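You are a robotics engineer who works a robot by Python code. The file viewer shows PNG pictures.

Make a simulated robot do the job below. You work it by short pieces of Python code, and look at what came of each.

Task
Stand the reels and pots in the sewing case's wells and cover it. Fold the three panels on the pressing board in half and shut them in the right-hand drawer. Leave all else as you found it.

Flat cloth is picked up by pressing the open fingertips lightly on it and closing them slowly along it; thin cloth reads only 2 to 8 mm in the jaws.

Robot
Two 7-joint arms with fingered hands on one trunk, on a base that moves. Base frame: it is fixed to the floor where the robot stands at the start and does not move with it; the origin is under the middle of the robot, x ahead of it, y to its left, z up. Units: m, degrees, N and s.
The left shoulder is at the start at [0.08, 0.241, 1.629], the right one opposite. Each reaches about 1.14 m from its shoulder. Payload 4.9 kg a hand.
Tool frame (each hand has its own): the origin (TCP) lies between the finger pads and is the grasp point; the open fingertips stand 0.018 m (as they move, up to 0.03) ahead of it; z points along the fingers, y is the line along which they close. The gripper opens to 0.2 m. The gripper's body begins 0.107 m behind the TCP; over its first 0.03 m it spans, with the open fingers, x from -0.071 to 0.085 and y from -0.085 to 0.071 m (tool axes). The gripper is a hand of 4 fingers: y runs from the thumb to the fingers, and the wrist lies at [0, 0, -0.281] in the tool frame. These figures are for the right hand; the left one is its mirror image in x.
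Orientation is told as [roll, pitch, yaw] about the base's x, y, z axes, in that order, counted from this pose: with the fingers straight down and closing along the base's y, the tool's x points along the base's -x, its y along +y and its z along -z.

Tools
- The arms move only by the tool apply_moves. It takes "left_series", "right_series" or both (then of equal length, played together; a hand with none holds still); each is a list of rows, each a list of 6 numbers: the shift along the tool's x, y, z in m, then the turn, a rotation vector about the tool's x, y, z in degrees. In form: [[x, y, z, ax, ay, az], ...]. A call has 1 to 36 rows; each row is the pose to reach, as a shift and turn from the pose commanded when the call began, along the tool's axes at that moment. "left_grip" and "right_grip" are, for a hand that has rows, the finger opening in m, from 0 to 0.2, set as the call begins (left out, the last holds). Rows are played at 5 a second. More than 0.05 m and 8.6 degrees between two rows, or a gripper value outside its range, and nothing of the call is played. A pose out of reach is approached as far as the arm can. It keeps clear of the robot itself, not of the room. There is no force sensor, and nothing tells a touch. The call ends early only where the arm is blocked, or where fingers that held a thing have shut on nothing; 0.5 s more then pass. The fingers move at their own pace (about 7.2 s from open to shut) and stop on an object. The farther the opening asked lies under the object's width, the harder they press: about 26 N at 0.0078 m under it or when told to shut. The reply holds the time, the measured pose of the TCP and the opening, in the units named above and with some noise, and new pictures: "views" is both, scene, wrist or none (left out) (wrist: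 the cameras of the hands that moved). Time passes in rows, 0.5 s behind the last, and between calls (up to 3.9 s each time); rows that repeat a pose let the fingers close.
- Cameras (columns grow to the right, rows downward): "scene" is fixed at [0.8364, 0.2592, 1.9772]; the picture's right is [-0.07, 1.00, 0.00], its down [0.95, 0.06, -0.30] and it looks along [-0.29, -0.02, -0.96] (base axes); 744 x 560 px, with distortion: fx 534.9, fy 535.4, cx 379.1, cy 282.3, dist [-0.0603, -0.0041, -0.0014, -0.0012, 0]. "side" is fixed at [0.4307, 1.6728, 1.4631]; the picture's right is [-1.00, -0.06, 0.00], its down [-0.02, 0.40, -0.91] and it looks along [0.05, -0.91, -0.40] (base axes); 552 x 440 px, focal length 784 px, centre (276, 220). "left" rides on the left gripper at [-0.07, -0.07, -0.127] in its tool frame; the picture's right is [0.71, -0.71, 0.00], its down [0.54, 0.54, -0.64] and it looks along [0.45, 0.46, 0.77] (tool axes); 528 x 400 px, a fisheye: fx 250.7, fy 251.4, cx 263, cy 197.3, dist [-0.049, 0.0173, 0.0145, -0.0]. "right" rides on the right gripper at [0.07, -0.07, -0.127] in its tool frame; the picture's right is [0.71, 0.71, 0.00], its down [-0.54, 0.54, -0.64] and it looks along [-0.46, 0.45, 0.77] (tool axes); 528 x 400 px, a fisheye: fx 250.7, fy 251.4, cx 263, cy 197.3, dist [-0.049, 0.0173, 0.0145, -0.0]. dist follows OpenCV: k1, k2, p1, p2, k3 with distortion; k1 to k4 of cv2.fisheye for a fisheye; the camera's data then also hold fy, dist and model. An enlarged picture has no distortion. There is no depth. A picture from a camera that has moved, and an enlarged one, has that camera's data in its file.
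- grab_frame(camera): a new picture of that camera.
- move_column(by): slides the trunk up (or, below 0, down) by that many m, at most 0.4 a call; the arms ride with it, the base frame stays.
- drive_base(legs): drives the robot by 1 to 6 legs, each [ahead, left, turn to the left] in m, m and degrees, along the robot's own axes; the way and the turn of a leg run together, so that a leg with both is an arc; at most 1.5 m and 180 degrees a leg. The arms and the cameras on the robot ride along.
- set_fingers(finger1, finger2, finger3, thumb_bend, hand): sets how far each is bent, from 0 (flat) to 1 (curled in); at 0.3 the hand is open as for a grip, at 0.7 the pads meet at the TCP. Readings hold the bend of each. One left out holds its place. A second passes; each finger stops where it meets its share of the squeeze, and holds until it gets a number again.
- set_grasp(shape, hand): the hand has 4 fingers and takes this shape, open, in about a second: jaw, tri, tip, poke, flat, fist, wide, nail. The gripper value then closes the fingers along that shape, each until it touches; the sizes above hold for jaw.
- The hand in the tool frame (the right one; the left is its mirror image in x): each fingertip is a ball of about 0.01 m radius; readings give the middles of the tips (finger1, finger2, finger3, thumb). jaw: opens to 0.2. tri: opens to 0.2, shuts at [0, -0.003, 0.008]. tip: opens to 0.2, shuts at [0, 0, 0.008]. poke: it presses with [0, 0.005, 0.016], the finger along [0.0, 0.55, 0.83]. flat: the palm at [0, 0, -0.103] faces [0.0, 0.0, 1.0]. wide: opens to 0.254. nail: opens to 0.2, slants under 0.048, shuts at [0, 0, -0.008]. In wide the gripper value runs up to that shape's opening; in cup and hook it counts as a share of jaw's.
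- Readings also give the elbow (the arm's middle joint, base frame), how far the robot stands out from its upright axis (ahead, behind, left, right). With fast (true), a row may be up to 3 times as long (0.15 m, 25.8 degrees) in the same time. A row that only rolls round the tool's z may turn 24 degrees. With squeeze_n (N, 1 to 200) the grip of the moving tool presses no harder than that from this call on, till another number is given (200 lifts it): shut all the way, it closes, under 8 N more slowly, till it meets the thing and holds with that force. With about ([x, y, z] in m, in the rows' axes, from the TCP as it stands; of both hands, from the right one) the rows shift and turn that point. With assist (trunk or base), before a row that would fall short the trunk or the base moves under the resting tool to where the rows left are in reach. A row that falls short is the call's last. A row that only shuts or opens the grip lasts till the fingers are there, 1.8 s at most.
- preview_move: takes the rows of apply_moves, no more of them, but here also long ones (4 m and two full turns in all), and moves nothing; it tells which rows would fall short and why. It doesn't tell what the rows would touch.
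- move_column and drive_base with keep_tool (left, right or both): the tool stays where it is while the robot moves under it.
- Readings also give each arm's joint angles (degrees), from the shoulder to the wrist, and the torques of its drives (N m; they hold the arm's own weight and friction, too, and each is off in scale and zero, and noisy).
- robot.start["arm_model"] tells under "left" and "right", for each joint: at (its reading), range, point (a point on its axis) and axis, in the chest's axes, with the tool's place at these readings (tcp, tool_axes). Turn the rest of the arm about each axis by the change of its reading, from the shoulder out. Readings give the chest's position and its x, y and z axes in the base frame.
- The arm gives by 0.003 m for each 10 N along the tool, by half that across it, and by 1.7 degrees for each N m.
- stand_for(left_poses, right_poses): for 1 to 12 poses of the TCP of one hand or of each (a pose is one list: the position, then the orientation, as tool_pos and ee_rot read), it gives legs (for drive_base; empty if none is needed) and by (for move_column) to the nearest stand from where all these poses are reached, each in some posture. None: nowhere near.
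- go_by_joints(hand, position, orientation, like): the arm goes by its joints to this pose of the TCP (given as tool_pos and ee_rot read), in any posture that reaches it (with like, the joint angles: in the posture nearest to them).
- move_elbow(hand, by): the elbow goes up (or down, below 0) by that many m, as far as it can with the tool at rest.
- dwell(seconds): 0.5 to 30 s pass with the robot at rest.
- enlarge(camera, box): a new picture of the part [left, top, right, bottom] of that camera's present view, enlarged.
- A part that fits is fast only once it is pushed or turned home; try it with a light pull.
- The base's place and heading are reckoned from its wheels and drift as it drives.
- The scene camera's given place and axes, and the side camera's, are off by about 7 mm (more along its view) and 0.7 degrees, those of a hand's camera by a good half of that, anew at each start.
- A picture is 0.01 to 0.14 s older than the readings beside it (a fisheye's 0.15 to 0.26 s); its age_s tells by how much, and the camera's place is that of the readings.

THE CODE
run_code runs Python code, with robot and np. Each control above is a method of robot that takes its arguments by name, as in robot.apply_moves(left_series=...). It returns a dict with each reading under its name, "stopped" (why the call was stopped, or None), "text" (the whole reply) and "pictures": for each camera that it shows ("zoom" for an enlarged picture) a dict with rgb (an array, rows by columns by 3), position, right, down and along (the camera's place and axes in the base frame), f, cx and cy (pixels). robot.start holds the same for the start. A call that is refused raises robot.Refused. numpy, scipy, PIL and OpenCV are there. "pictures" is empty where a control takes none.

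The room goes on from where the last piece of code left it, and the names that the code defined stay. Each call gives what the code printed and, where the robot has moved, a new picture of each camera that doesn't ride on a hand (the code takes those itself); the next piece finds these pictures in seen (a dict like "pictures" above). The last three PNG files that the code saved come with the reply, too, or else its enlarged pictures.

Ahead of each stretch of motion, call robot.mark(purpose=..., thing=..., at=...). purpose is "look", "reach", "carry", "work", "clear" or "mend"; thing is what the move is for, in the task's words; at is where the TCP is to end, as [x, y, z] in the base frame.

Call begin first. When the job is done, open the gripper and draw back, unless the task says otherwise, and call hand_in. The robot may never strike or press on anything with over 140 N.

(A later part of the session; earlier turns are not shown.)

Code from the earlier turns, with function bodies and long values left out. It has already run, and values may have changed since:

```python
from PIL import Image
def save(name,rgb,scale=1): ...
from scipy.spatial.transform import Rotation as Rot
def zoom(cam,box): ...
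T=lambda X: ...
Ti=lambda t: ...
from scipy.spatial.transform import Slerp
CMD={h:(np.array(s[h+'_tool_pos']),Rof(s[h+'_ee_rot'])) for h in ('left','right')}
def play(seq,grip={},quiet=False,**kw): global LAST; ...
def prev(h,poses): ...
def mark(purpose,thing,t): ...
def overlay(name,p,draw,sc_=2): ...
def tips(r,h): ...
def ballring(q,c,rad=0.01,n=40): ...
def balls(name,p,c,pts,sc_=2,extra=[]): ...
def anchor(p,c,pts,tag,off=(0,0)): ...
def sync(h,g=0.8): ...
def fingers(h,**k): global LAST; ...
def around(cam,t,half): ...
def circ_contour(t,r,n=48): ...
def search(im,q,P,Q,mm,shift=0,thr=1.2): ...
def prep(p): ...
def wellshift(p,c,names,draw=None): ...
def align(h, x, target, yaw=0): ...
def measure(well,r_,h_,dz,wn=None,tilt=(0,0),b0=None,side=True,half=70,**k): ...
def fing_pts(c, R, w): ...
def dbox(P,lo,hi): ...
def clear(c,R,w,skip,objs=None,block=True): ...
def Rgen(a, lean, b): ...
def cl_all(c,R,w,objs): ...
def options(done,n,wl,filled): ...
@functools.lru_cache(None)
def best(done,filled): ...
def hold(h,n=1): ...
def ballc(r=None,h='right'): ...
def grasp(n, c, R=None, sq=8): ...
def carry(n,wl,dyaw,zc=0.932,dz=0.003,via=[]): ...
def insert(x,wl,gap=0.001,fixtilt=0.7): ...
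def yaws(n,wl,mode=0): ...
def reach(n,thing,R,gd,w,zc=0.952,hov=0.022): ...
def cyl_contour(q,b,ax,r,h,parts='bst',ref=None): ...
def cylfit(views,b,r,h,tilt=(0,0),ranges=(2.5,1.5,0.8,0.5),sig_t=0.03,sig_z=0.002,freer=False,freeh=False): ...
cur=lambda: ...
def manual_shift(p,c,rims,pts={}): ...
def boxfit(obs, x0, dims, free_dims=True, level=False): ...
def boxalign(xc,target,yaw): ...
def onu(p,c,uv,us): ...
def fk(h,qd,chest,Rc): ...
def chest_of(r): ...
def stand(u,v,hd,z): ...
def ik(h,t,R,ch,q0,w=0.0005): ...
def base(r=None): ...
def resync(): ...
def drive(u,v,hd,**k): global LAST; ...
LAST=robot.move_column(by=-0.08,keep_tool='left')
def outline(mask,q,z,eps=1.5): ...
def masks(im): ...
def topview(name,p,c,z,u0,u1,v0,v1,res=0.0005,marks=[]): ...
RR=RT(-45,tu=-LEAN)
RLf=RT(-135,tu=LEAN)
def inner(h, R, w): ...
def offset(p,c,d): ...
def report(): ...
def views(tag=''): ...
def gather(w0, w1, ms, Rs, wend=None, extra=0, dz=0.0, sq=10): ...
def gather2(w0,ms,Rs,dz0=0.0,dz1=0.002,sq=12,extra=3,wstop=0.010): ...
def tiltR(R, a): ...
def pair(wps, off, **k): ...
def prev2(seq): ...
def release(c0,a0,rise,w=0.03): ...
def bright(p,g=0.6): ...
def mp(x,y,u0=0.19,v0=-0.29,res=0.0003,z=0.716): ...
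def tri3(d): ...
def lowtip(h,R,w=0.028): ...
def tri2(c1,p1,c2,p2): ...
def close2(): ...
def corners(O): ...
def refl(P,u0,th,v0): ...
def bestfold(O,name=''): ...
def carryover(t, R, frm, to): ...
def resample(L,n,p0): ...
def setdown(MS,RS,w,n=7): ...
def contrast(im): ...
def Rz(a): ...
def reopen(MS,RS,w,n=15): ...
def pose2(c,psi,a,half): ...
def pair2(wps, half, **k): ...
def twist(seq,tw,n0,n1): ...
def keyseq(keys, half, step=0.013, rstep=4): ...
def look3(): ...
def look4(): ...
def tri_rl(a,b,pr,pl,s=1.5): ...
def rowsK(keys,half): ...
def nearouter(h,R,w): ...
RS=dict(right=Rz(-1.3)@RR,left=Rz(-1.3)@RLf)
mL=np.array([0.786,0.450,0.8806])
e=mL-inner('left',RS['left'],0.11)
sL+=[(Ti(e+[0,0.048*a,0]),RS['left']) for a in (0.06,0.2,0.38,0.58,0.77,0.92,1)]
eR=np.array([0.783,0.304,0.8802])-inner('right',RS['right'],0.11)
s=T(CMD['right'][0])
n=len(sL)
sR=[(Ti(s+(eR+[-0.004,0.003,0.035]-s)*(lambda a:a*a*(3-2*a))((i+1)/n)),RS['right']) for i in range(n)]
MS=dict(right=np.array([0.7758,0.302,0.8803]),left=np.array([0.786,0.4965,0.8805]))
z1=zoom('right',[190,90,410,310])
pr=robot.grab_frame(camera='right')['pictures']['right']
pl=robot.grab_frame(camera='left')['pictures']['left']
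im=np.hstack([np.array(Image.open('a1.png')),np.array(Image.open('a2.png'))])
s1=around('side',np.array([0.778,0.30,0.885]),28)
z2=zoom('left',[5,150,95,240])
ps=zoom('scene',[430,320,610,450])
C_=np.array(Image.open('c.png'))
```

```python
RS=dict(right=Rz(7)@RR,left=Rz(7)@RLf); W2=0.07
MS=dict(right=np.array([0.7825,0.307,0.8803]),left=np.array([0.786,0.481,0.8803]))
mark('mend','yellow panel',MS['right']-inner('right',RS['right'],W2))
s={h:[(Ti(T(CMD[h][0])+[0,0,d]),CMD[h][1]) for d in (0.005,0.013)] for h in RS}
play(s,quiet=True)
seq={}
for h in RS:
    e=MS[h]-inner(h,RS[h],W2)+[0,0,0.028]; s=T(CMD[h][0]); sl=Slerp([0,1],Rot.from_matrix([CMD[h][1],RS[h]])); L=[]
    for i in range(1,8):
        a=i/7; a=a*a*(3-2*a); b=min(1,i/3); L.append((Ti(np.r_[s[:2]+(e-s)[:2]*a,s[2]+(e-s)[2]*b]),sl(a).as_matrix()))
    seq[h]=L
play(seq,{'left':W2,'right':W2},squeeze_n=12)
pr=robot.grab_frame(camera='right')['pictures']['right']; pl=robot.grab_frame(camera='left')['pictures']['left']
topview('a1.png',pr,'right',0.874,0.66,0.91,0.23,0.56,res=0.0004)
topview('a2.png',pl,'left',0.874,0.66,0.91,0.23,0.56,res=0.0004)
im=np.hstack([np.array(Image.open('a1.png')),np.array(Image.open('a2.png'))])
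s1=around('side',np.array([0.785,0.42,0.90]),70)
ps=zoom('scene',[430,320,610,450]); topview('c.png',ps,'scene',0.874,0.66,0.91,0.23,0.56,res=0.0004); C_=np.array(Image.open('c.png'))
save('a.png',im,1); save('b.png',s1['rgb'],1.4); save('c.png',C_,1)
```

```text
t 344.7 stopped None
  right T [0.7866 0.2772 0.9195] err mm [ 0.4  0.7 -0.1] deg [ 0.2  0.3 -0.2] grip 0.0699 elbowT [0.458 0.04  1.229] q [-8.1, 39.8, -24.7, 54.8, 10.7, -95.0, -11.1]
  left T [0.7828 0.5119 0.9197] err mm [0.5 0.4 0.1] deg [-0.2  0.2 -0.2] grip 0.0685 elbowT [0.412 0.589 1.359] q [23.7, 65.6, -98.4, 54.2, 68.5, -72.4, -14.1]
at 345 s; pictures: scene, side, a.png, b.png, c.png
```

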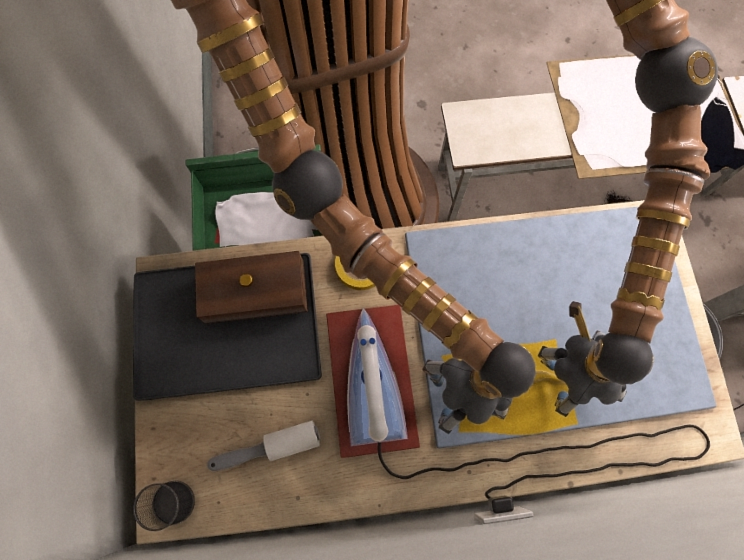

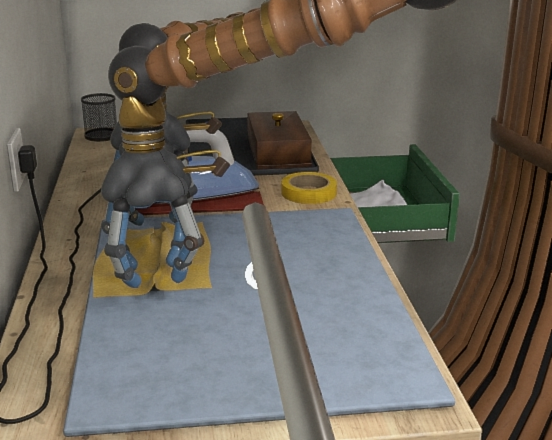

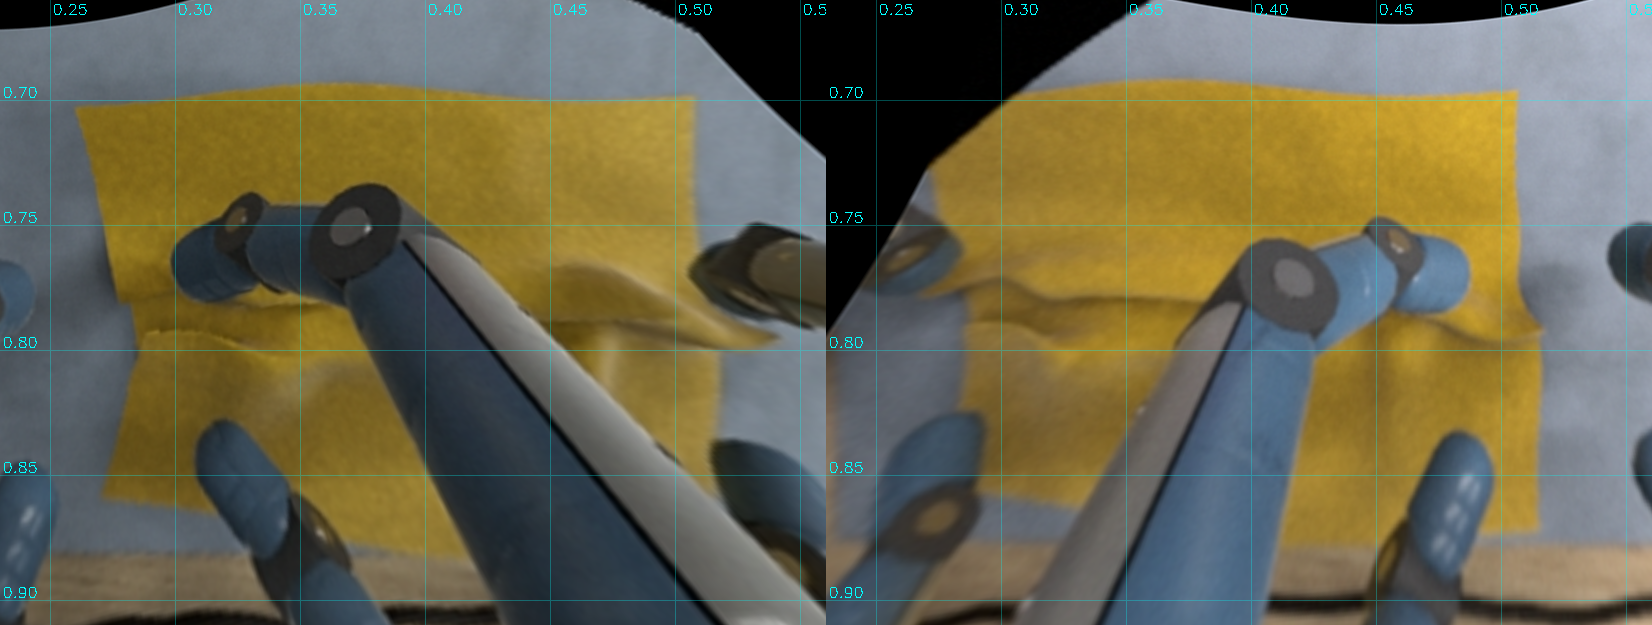

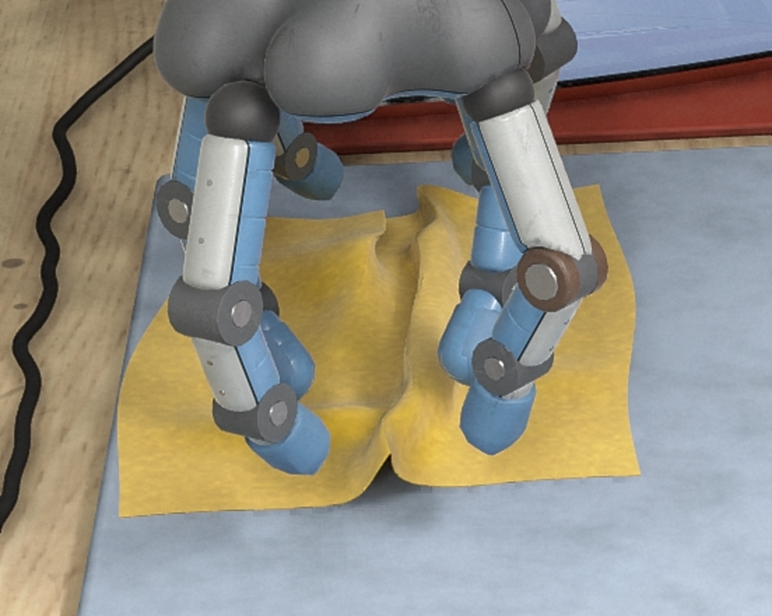

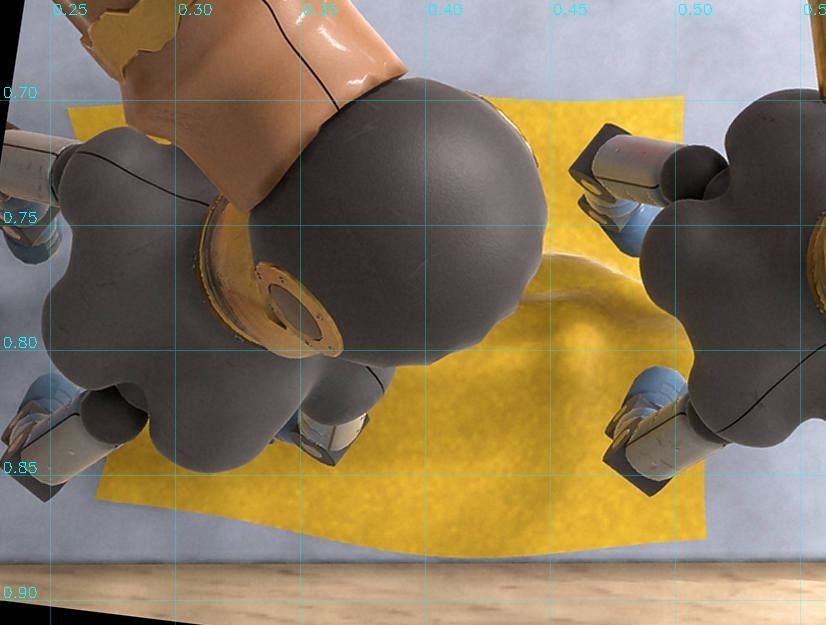

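```python
MS=dict(right=np.array([0.7815,0.307,0.8803]),left=np.array([0.785,0.481,0.8803]))
mark('reach','yellow panel',MS['right']-inner('right',RS['right'],W2))
play(setdown(MS,RS,W2,n=4),{'left':W2,'right':W2},squeeze_n=12)
gather(W2,0.026,MS,RS,sq=12)
report()
z1=zoom('right',[190,90,410,310]); z2=zoom('left',[120,90,340,310])
save('a.png',np.hstack([z1['rgb'],z2['rgb']]),1.4)
s1=around('side',np.array([0.785,0.42,0.90]),70); save('c.png',s1['rgb'],1.2)
save('b.png',np.hstack([robot.grab_frame(camera=c)['pictures'][c]['rgb'] for c in ('right','left')]),1.5)
```

```text
t 346.1 stopped None
  right T [0.7858 0.2776 0.8946] err mm [0.6 1.2 3. ] deg [ 0.5  0.1 -0.2] grip 0.0703 elbowT [0.458 0.043 1.23 ] q [-8.7, 40.0, -24.6, 50.9, 10.8, -91.0, -11.2]
  left T [0.7816 0.5113 0.8937] err mm [ 0.4 -0.2  2.1] deg [-0.4  0.  -0.1] grip 0.0697 elbowT [0.414 0.575 1.348] q [21.8, 64.2, -99.3, 49.9, 69.5, -69.5, -15.8]
t 348.2 stopped None
  right T [0.784  0.2924 0.8913] err mm [0.6 0.6 1.3] deg [ 0.1 -0.1 -0.2] grip 0.0231 elbowT [0.46  0.056 1.238] q [-10.6, 41.4, -24.6, 47.8, 10.9, -89.7, -10.1]
  left T [0.7835 0.4981 0.8922] err mm [0.4 1.8 2.2] deg [ 0.1  0.  -0.1] grip 0.0252 elbowT [0.417 0.566 1.347] q [20.6, 64.0, -99.0, 49.8, 68.7, -69.8, -14.4]
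left [[-0.0196, -0.0003, 0.0079], [0.0011, 0.021, 0.0075], [0.0235, 0.0004, 0.0074], [-0.0006, -0.0222, 0.0078]] [[0.7711, 0.4837, 0.8829], [0.8006, 0.4868, 0.8833], [0.7983, 0.517, 0.8866], [0.7656, 0.512, 0.8861]] dtq [-1.46  0.08 -3.24  1.87  0.67  0.66 -0.06]
right [[0.0178, -0.0005, 0.0059], [0.0005, 0.0171, 0.0059], [-0.0162, 0.0001, 0.0071], [0.0001, -0.0201, 0.0072]] [[0.7698, 0.3023, 0.8841], [0.7943, 0.3055, 0.8842], [0.7969, 0.2818, 0.8854], [0.7716, 0.276, 0.8856]] dtq [-1.44  3.81 -1.41 -0.55  0.18  0.13  0.06]
at 348 s; pictures: scene, side, a.png, c.png, b.png
```

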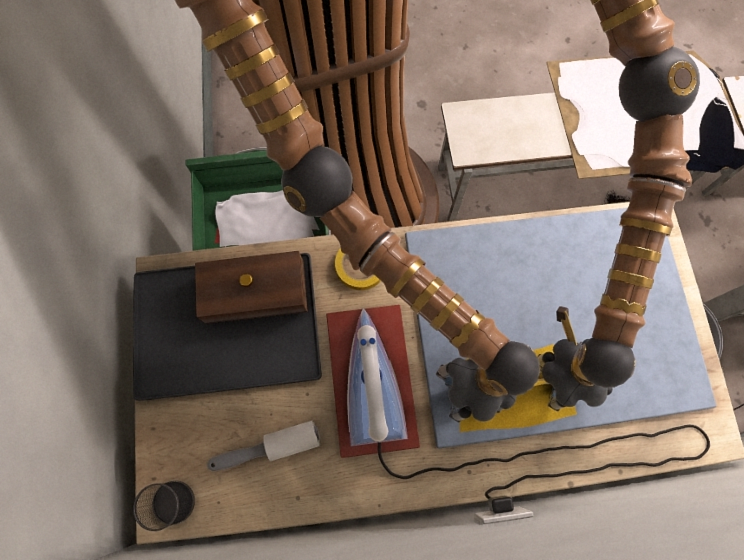

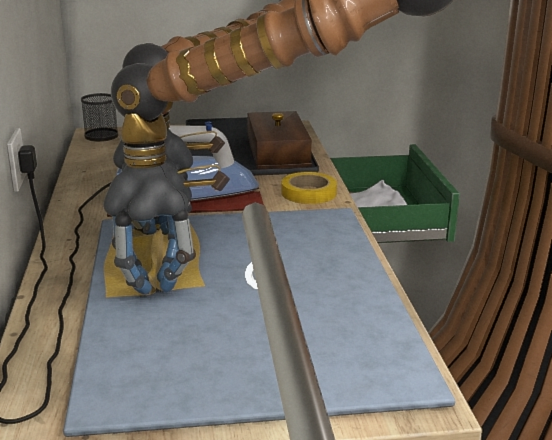

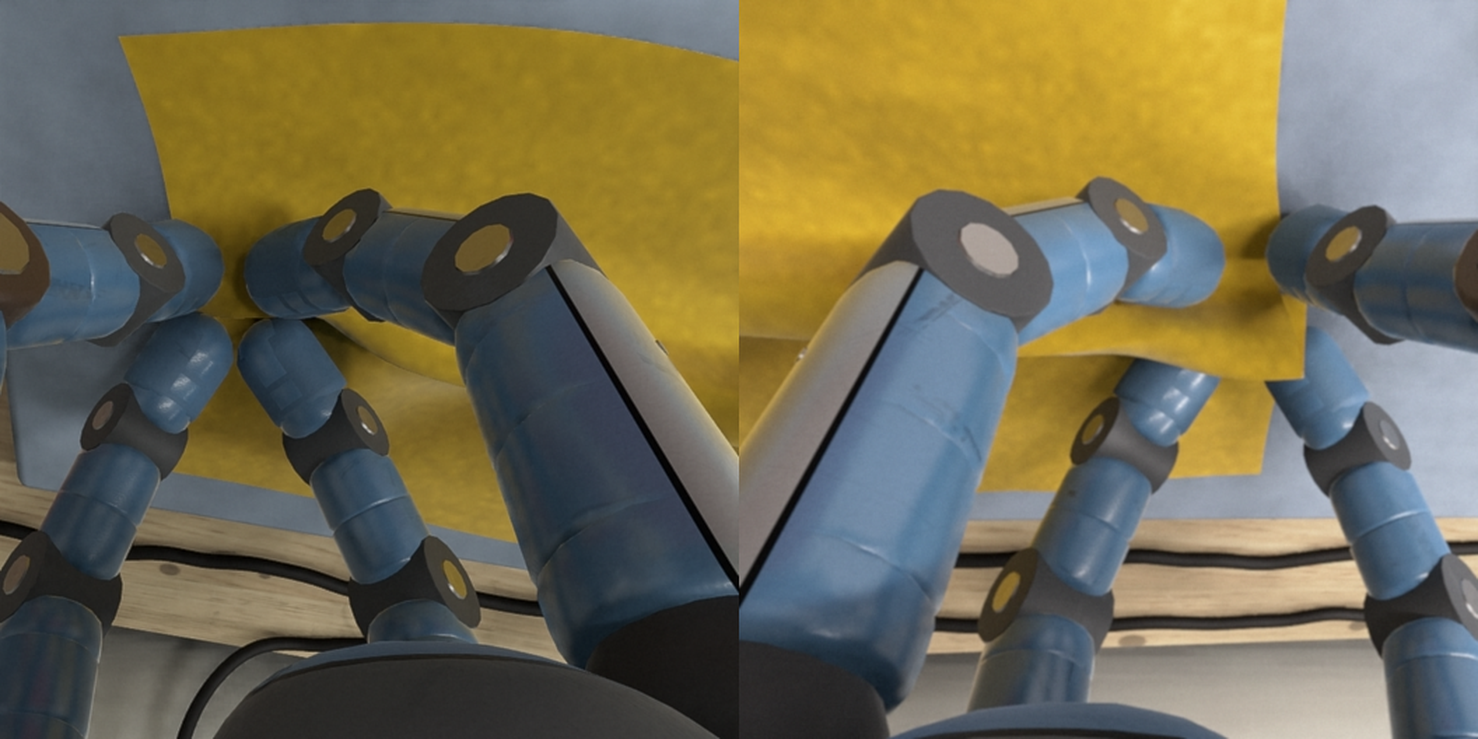

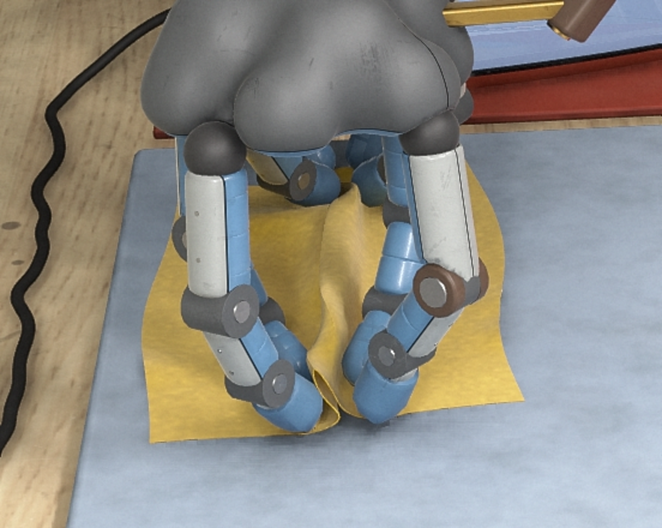

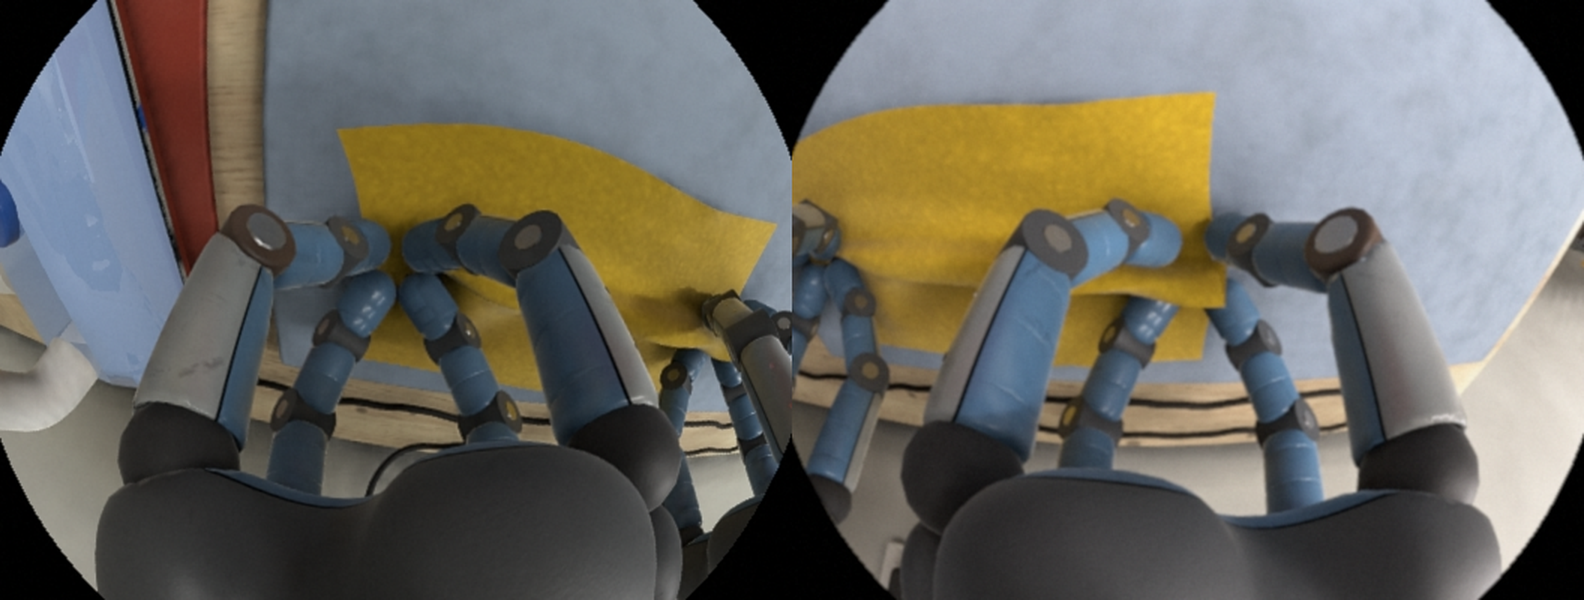

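```python
s1=around('side',np.array([0.782,0.30,0.885]),24); z2=zoom('left',[0,130,90,220]); z1=zoom('right',[240,150,330,240])
save('a.png',s1['rgb'],1.5); save('b.png',np.hstack([z1['rgb'],z2['rgb']]),1.4)
pr=robot.grab_frame(camera='right')['pictures']['right']; pl=robot.grab_frame(camera='left')['pictures']['left']
topview('a1.png',pr,'right',0.874,0.66,0.91,0.23,0.56,res=0.0004)
topview('a2.png',pl,'left',0.874,0.66,0.91,0.23,0.56,res=0.0004)
im=np.hstack([np.array(Image.open('a1.png')),np.array(Image.open('a2.png'))]); A=np.array(Image.open('a.png')); B=np.array(Image.open('b.png'))
save('a.png',A,1); save('b.png',B,1); save('c.png',im,1); print(LAST['right_bend'],LAST['left_bend'])
```

```text
[0.68, 0.68, 0.68, 0.65] [0.66, 0.66, 0.65, 0.65]
at 348 s; pictures: a.png, b.png, c.png
```

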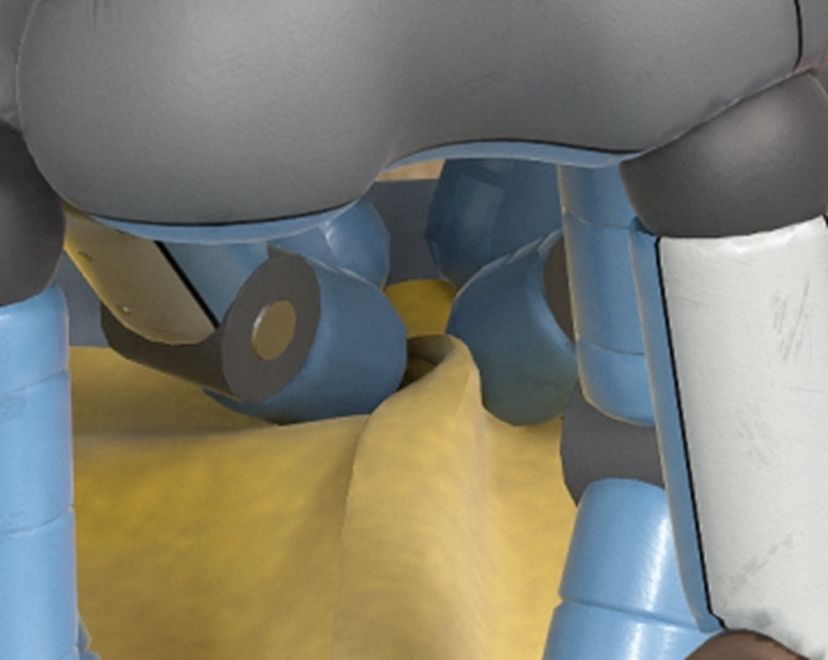

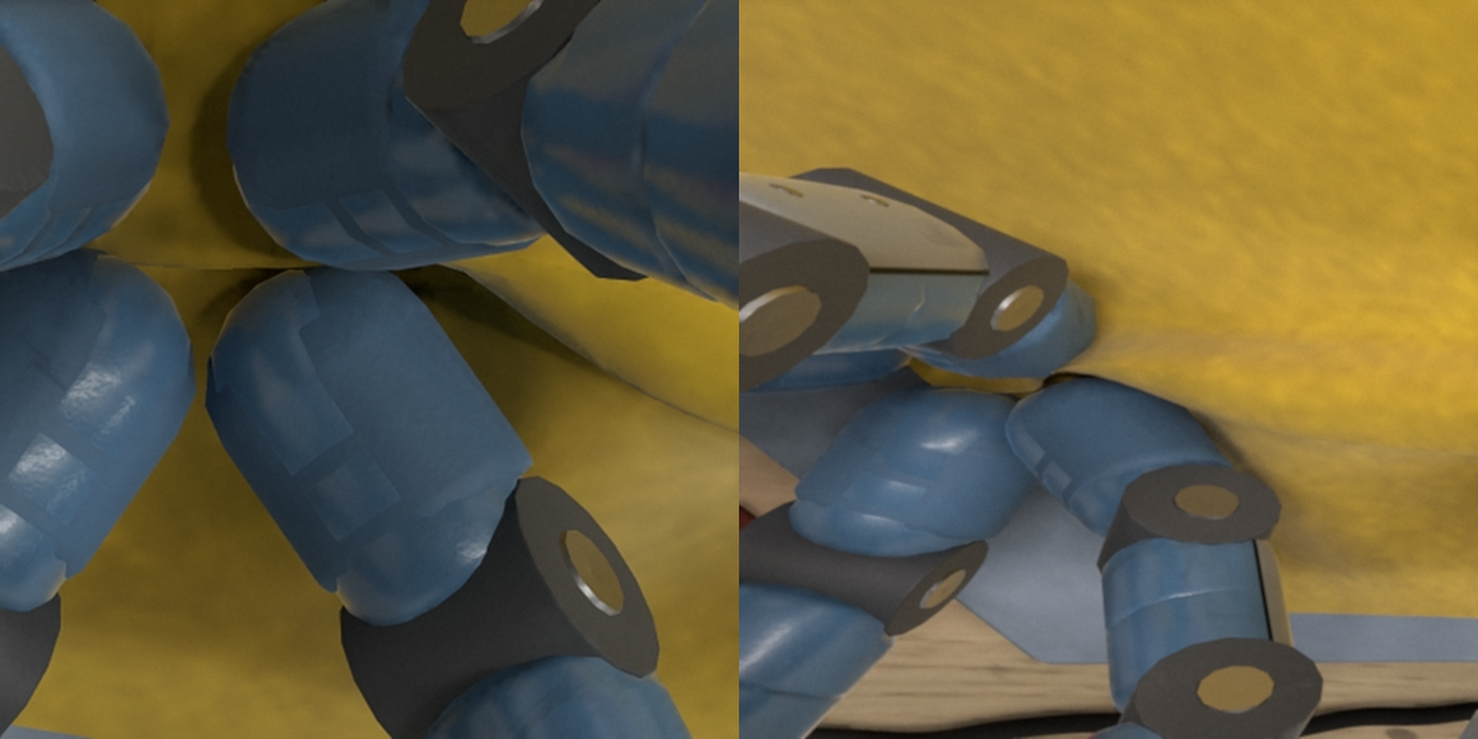

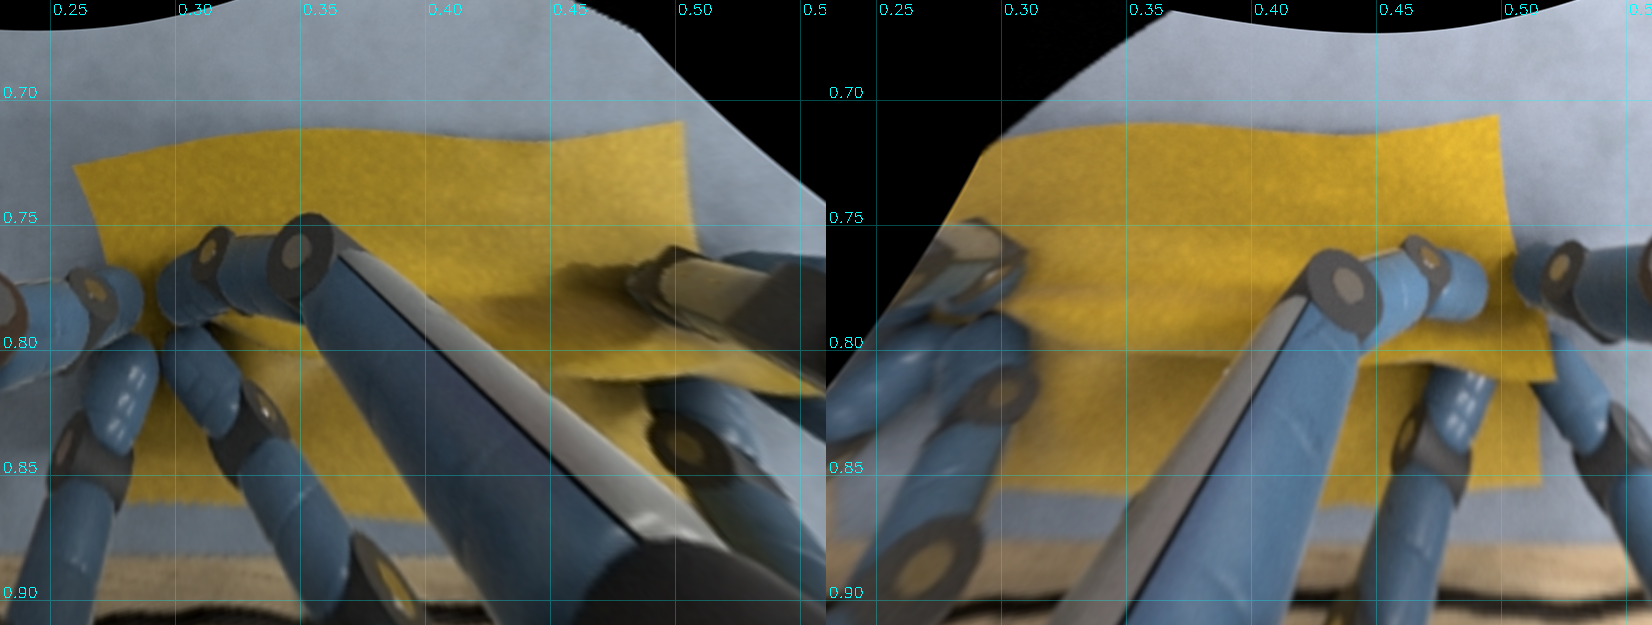

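```python
W2=0.056
RS=dict(right=Rz(7)@tiltR(RR,-0.8),left=Rz(7)@tiltR(RLf,0.4))
MS=dict(right=np.array([0.790,0.308,0.8800]),left=np.array([0.7815,0.482,0.8803]))
mark('mend','yellow panel',MS['right']-inner('right',RS['right'],W2))
s={h:[(Ti(T(CMD[h][0])+[0,0,d]),CMD[h][1]) for d in (0.004,0.008)] for h in RS}
play(s,quiet=True)
seq={}
for h in RS:
    e=MS[h]-inner(h,RS[h],W2)+[0,0,0.016]; s=T(CMD[h][0]); sl=Slerp([0,1],Rot.from_matrix([CMD[h][1],RS[h]])); L=[]
    for i in range(1,6):
        a=i/5; L.append((Ti(s+(e-s)*a),sl(a).as_matrix()))
    seq[h]=L
play(seq,{'left':W2,'right':W2},squeeze_n=12)
report()
def top2():
    pr=robot.grab_frame(camera='right')['pictures']['right']; pl=robot.grab_frame(camera='left')['pictures']['left']
    topview('a1.png',pr,'right',0.874,0.66,0.91,0.23,0.56,res=0.0004)
    topview('a2.png',pl,'left',0.874,0.66,0.91,0.23,0.56,res=0.0004)
    im=np.hstack([np.array(Image.open('a1.png')),np.array(Image.open('a2.png'))])
    s1=around('side',np.array([0.785,0.42,0.90]),60)
    ps=zoom('scene',[430,320,610,450]); topview('c.png',ps,'scene',0.874,0.66,0.91,0.23,0.56,res=0.0004); C_=np.array(Image.open('c.png'))
    save('a.png',im,1); save('b.png',s1['rgb'],1.4); save('c.png',C_,1)
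top2()
```

```text
t 350.7 stopped None
  right T [0.7937 0.283  0.9065] err mm [ 0.4  0.6 -0.3] deg [ 0.2 -0.3 -0.1] grip 0.0564 elbowT [0.466 0.051 1.241] q [-9.4, 41.9, -24.2, 49.1, 11.2, -91.8, -11.4]
  left T [0.7786 0.5081 0.907 ] err mm [ 0.3  0.4 -0.1] deg [-0.2 -0.1 -0.1] grip 0.0553 elbowT [0.408 0.588 1.352] q [24.0, 64.8, -99.2, 54.7, 67.7, -71.0, -13.1]
left [[-0.0375, 0.0002, 0.0087], [-0.0005, 0.0388, 0.008], [0.0368, 0.0006, 0.0086], [-0.0005, -0.038, 0.008]] [[0.7556, 0.4795, 0.8955], [0.8088, 0.4847, 0.8964], [0.8017, 0.5374, 0.9012], [0.7484, 0.5319, 0.9015]] dtq [ 0.04  3.17 -1.39  1.52  0.03 -0.09 -0.02]
right [[0.038, 0.0006, 0.0088], [0.0004, 0.0379, 0.0076], [-0.0368, -0.0002, 0.0086], [-0.0004, -0.0372, 0.008]] [[0.7642, 0.3058, 0.8952], [0.8168, 0.3121, 0.8959], [0.8226, 0.2593, 0.9004], [0.7711, 0.2528, 0.9015]] dtq [-0.74  5.05 -1.46  0.32 -0.08 -0.05  0.06]
at 351 s; pictures: scene, side, a.png, b.png, c.png
```

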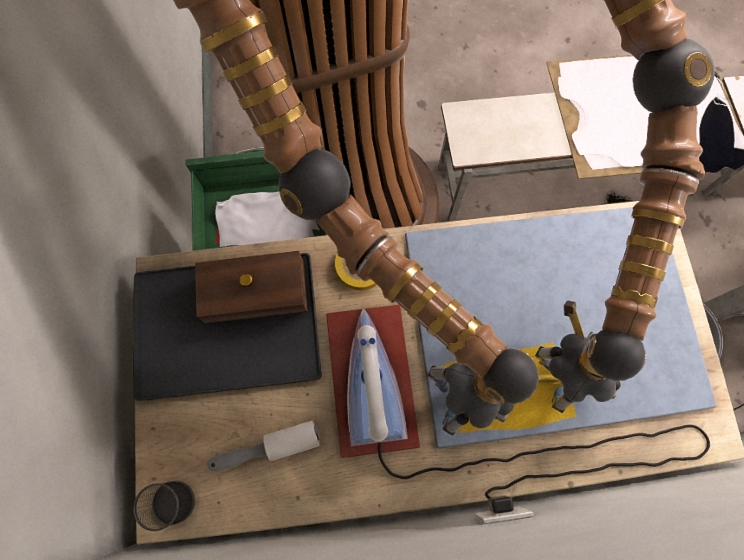

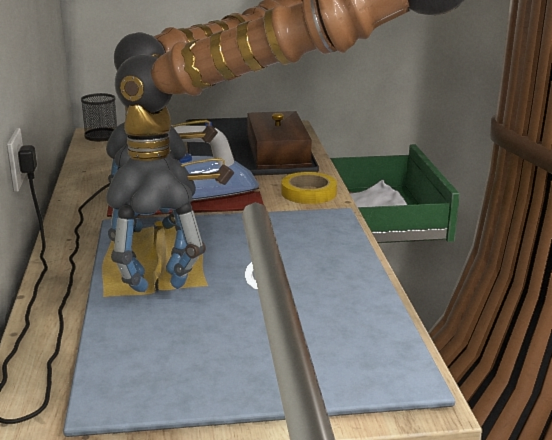

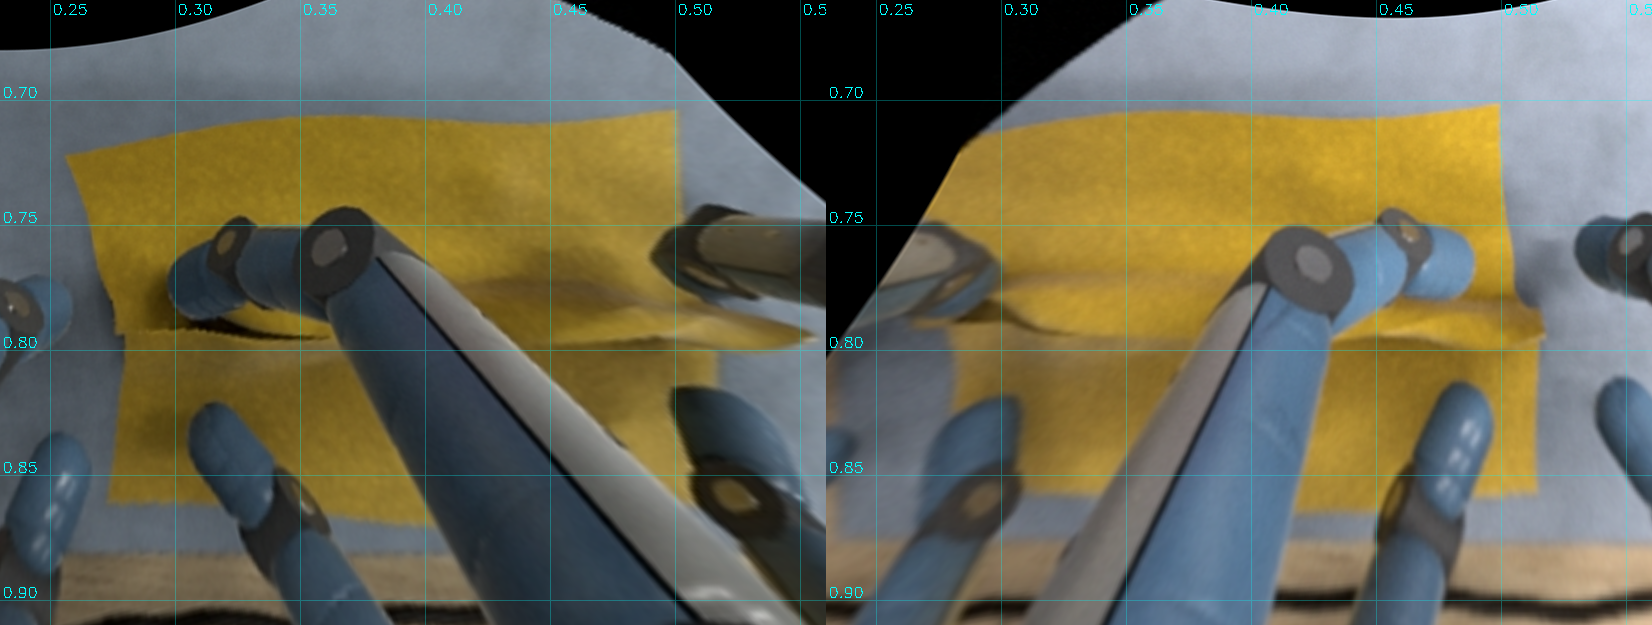

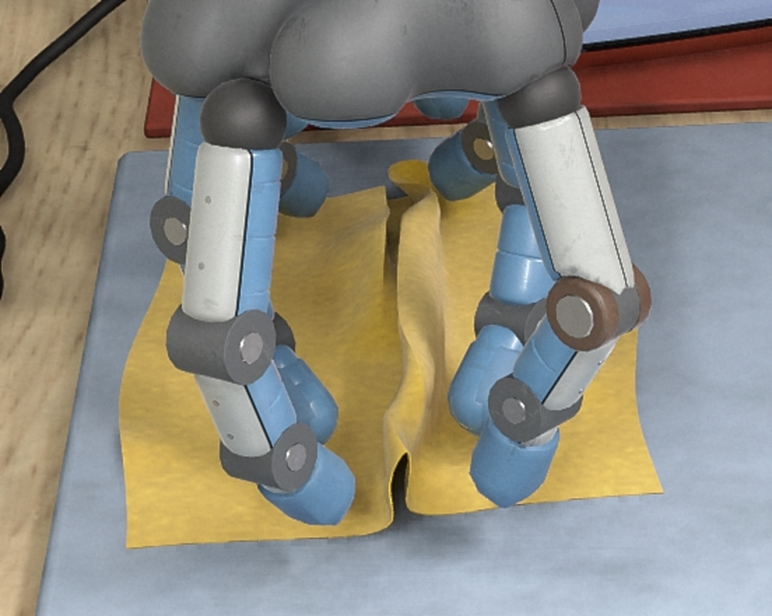

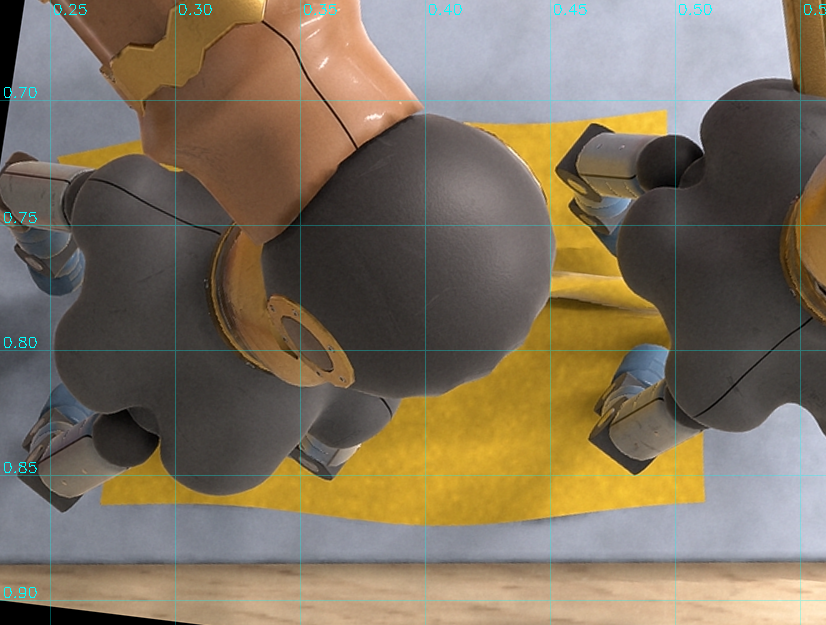

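```python
RS=dict(right=Rz(7.5)@tiltR(RR,-0.8),left=Rz(12)@tiltR(RLf,0.4))
MS=dict(right=np.array([0.7885,0.309,0.8798]),left=np.array([0.7805,0.481,0.8803]))
mark('reach','yellow panel',MS['right']-inner('right',RS['right'],W2))
play(setdown(MS,RS,W2,n=4),{'left':W2,'right':W2},squeeze_n=16)
report()
gather(W2,0.026,MS,RS,sq=16)
report()
z1=zoom('right',[190,90,410,310]); z2=zoom('left',[120,90,340,310])
save('a.png',np.hstack([z1['rgb'],z2['rgb']]),1.4)
s1=around('side',np.array([0.785,0.38,0.89]),45); save('b.png',s1['rgb'],1.4)
pr=robot.grab_frame(camera='right')['pictures']['right']; pl=robot.grab_frame(camera='left')['pictures']['left']
A=np.array(Image.open('a.png')); B=np.array(Image.open('b.png'))
topview('a1.png',pr,'right',0.874,0.66,0.91,0.23,0.56,res=0.0004); topview('a2.png',pl,'left',0.874,0.66,0.91,0.23,0.56,res=0.0004)
im=np.hstack([np.array(Image.open('a1.png')),np.array(Image.open('a2.png'))]); save('a.png',A,1); save('b.png',B,1); save('c.png',im,1)
```

```text
t 351.9 stopped None
  right T [0.7933 0.2851 0.8941] err mm [1.3 1.7 3.5] deg [ 0.5 -0.  -0.1] grip 0.0567 elbowT [0.468 0.055 1.246] q [-10.1, 42.7, -24.0, 45.8, 11.7, -89.3, -12.1]
  left T [0.7751 0.5057 0.8936] err mm [ 0.1 -0.6  2.5] deg [-0.3 -0.  -0.2] grip 0.0558 elbowT [0.41  0.58  1.348] q [22.7, 64.2, -99.8, 52.1, 68.8, -69.9, -9.2]
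left [[-0.0373, 0.0003, 0.008], [-0.0005, 0.0375, 0.0083], [0.0368, 0.0006, 0.0086], [-0.0005, -0.038, 0.008]] [[0.7548, 0.4753, 0.8828], [0.8061, 0.4857, 0.8828], [0.7957, 0.5369, 0.8878], [0.7429, 0.5268, 0.8881]] dtq [ 1.06  0.29 -3.97  0.57 -0.15  0.03 -0.03]
right [[0.0363, -0.0003, 0.0086], [-0.0002, 0.0368, 0.0067], [-0.0368, -0.0002, 0.0086], [-0.0004, -0.0372, 0.008]] [[0.7644, 0.306, 0.8834], [0.8159, 0.3133, 0.8846], [0.8223, 0.2617, 0.8877], [0.7709, 0.2547, 0.889]] dtq [-0.37  1.84 -1.63 -3.01 -0.12 -0.17  0.05]
t 353.6 stopped None
  right T [0.7913 0.2943 0.8901] err mm [0.6 0.5 0.6] deg [-0.   0.1 -0.2] grip 0.0242 elbowT [0.47  0.065 1.252] q [-11.5, 43.8, -24.0, 43.2, 11.8, -88.3, -11.4]
  left T [0.7771 0.4974 0.8916] err mm [-0.1  1.4  1.6] deg [-0.1 -0.  -0.2] grip 0.0264 elbowT [0.413 0.573 1.346] q [21.7, 64.0, -99.6, 51.8, 68.4, -70.0, -8.5]
left [[-0.0201, -0.0004, 0.0071], [-0.0002, 0.0216, 0.0063], [0.0227, 0.0, 0.0083], [0.0, -0.0232, 0.0074]] [[0.7657, 0.4816, 0.883], [0.795, 0.4862, 0.8839], [0.7894, 0.5172, 0.8851], [0.7576, 0.5108, 0.8858]] dtq [-0.48  1.38 -2.65  2.03  0.31  0.39  0.  ]
right [[0.0141, -0.0001, 0.0023], [-0.0009, 0.013, 0.0034], [-0.0128, -0.0007, 0.0027], [0.0001, -0.0148, 0.0052]] [[0.78, 0.3025, 0.8869], [0.7999, 0.3036, 0.8857], [0.801, 0.2857, 0.8883], [0.7821, 0.2822, 0.8862]] dtq [-1.72  4.13 -1.31 -0.89  0.32  0.02  0.01]
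at 354 s; pictures: scene, side, a.png, b.png, c.png
```

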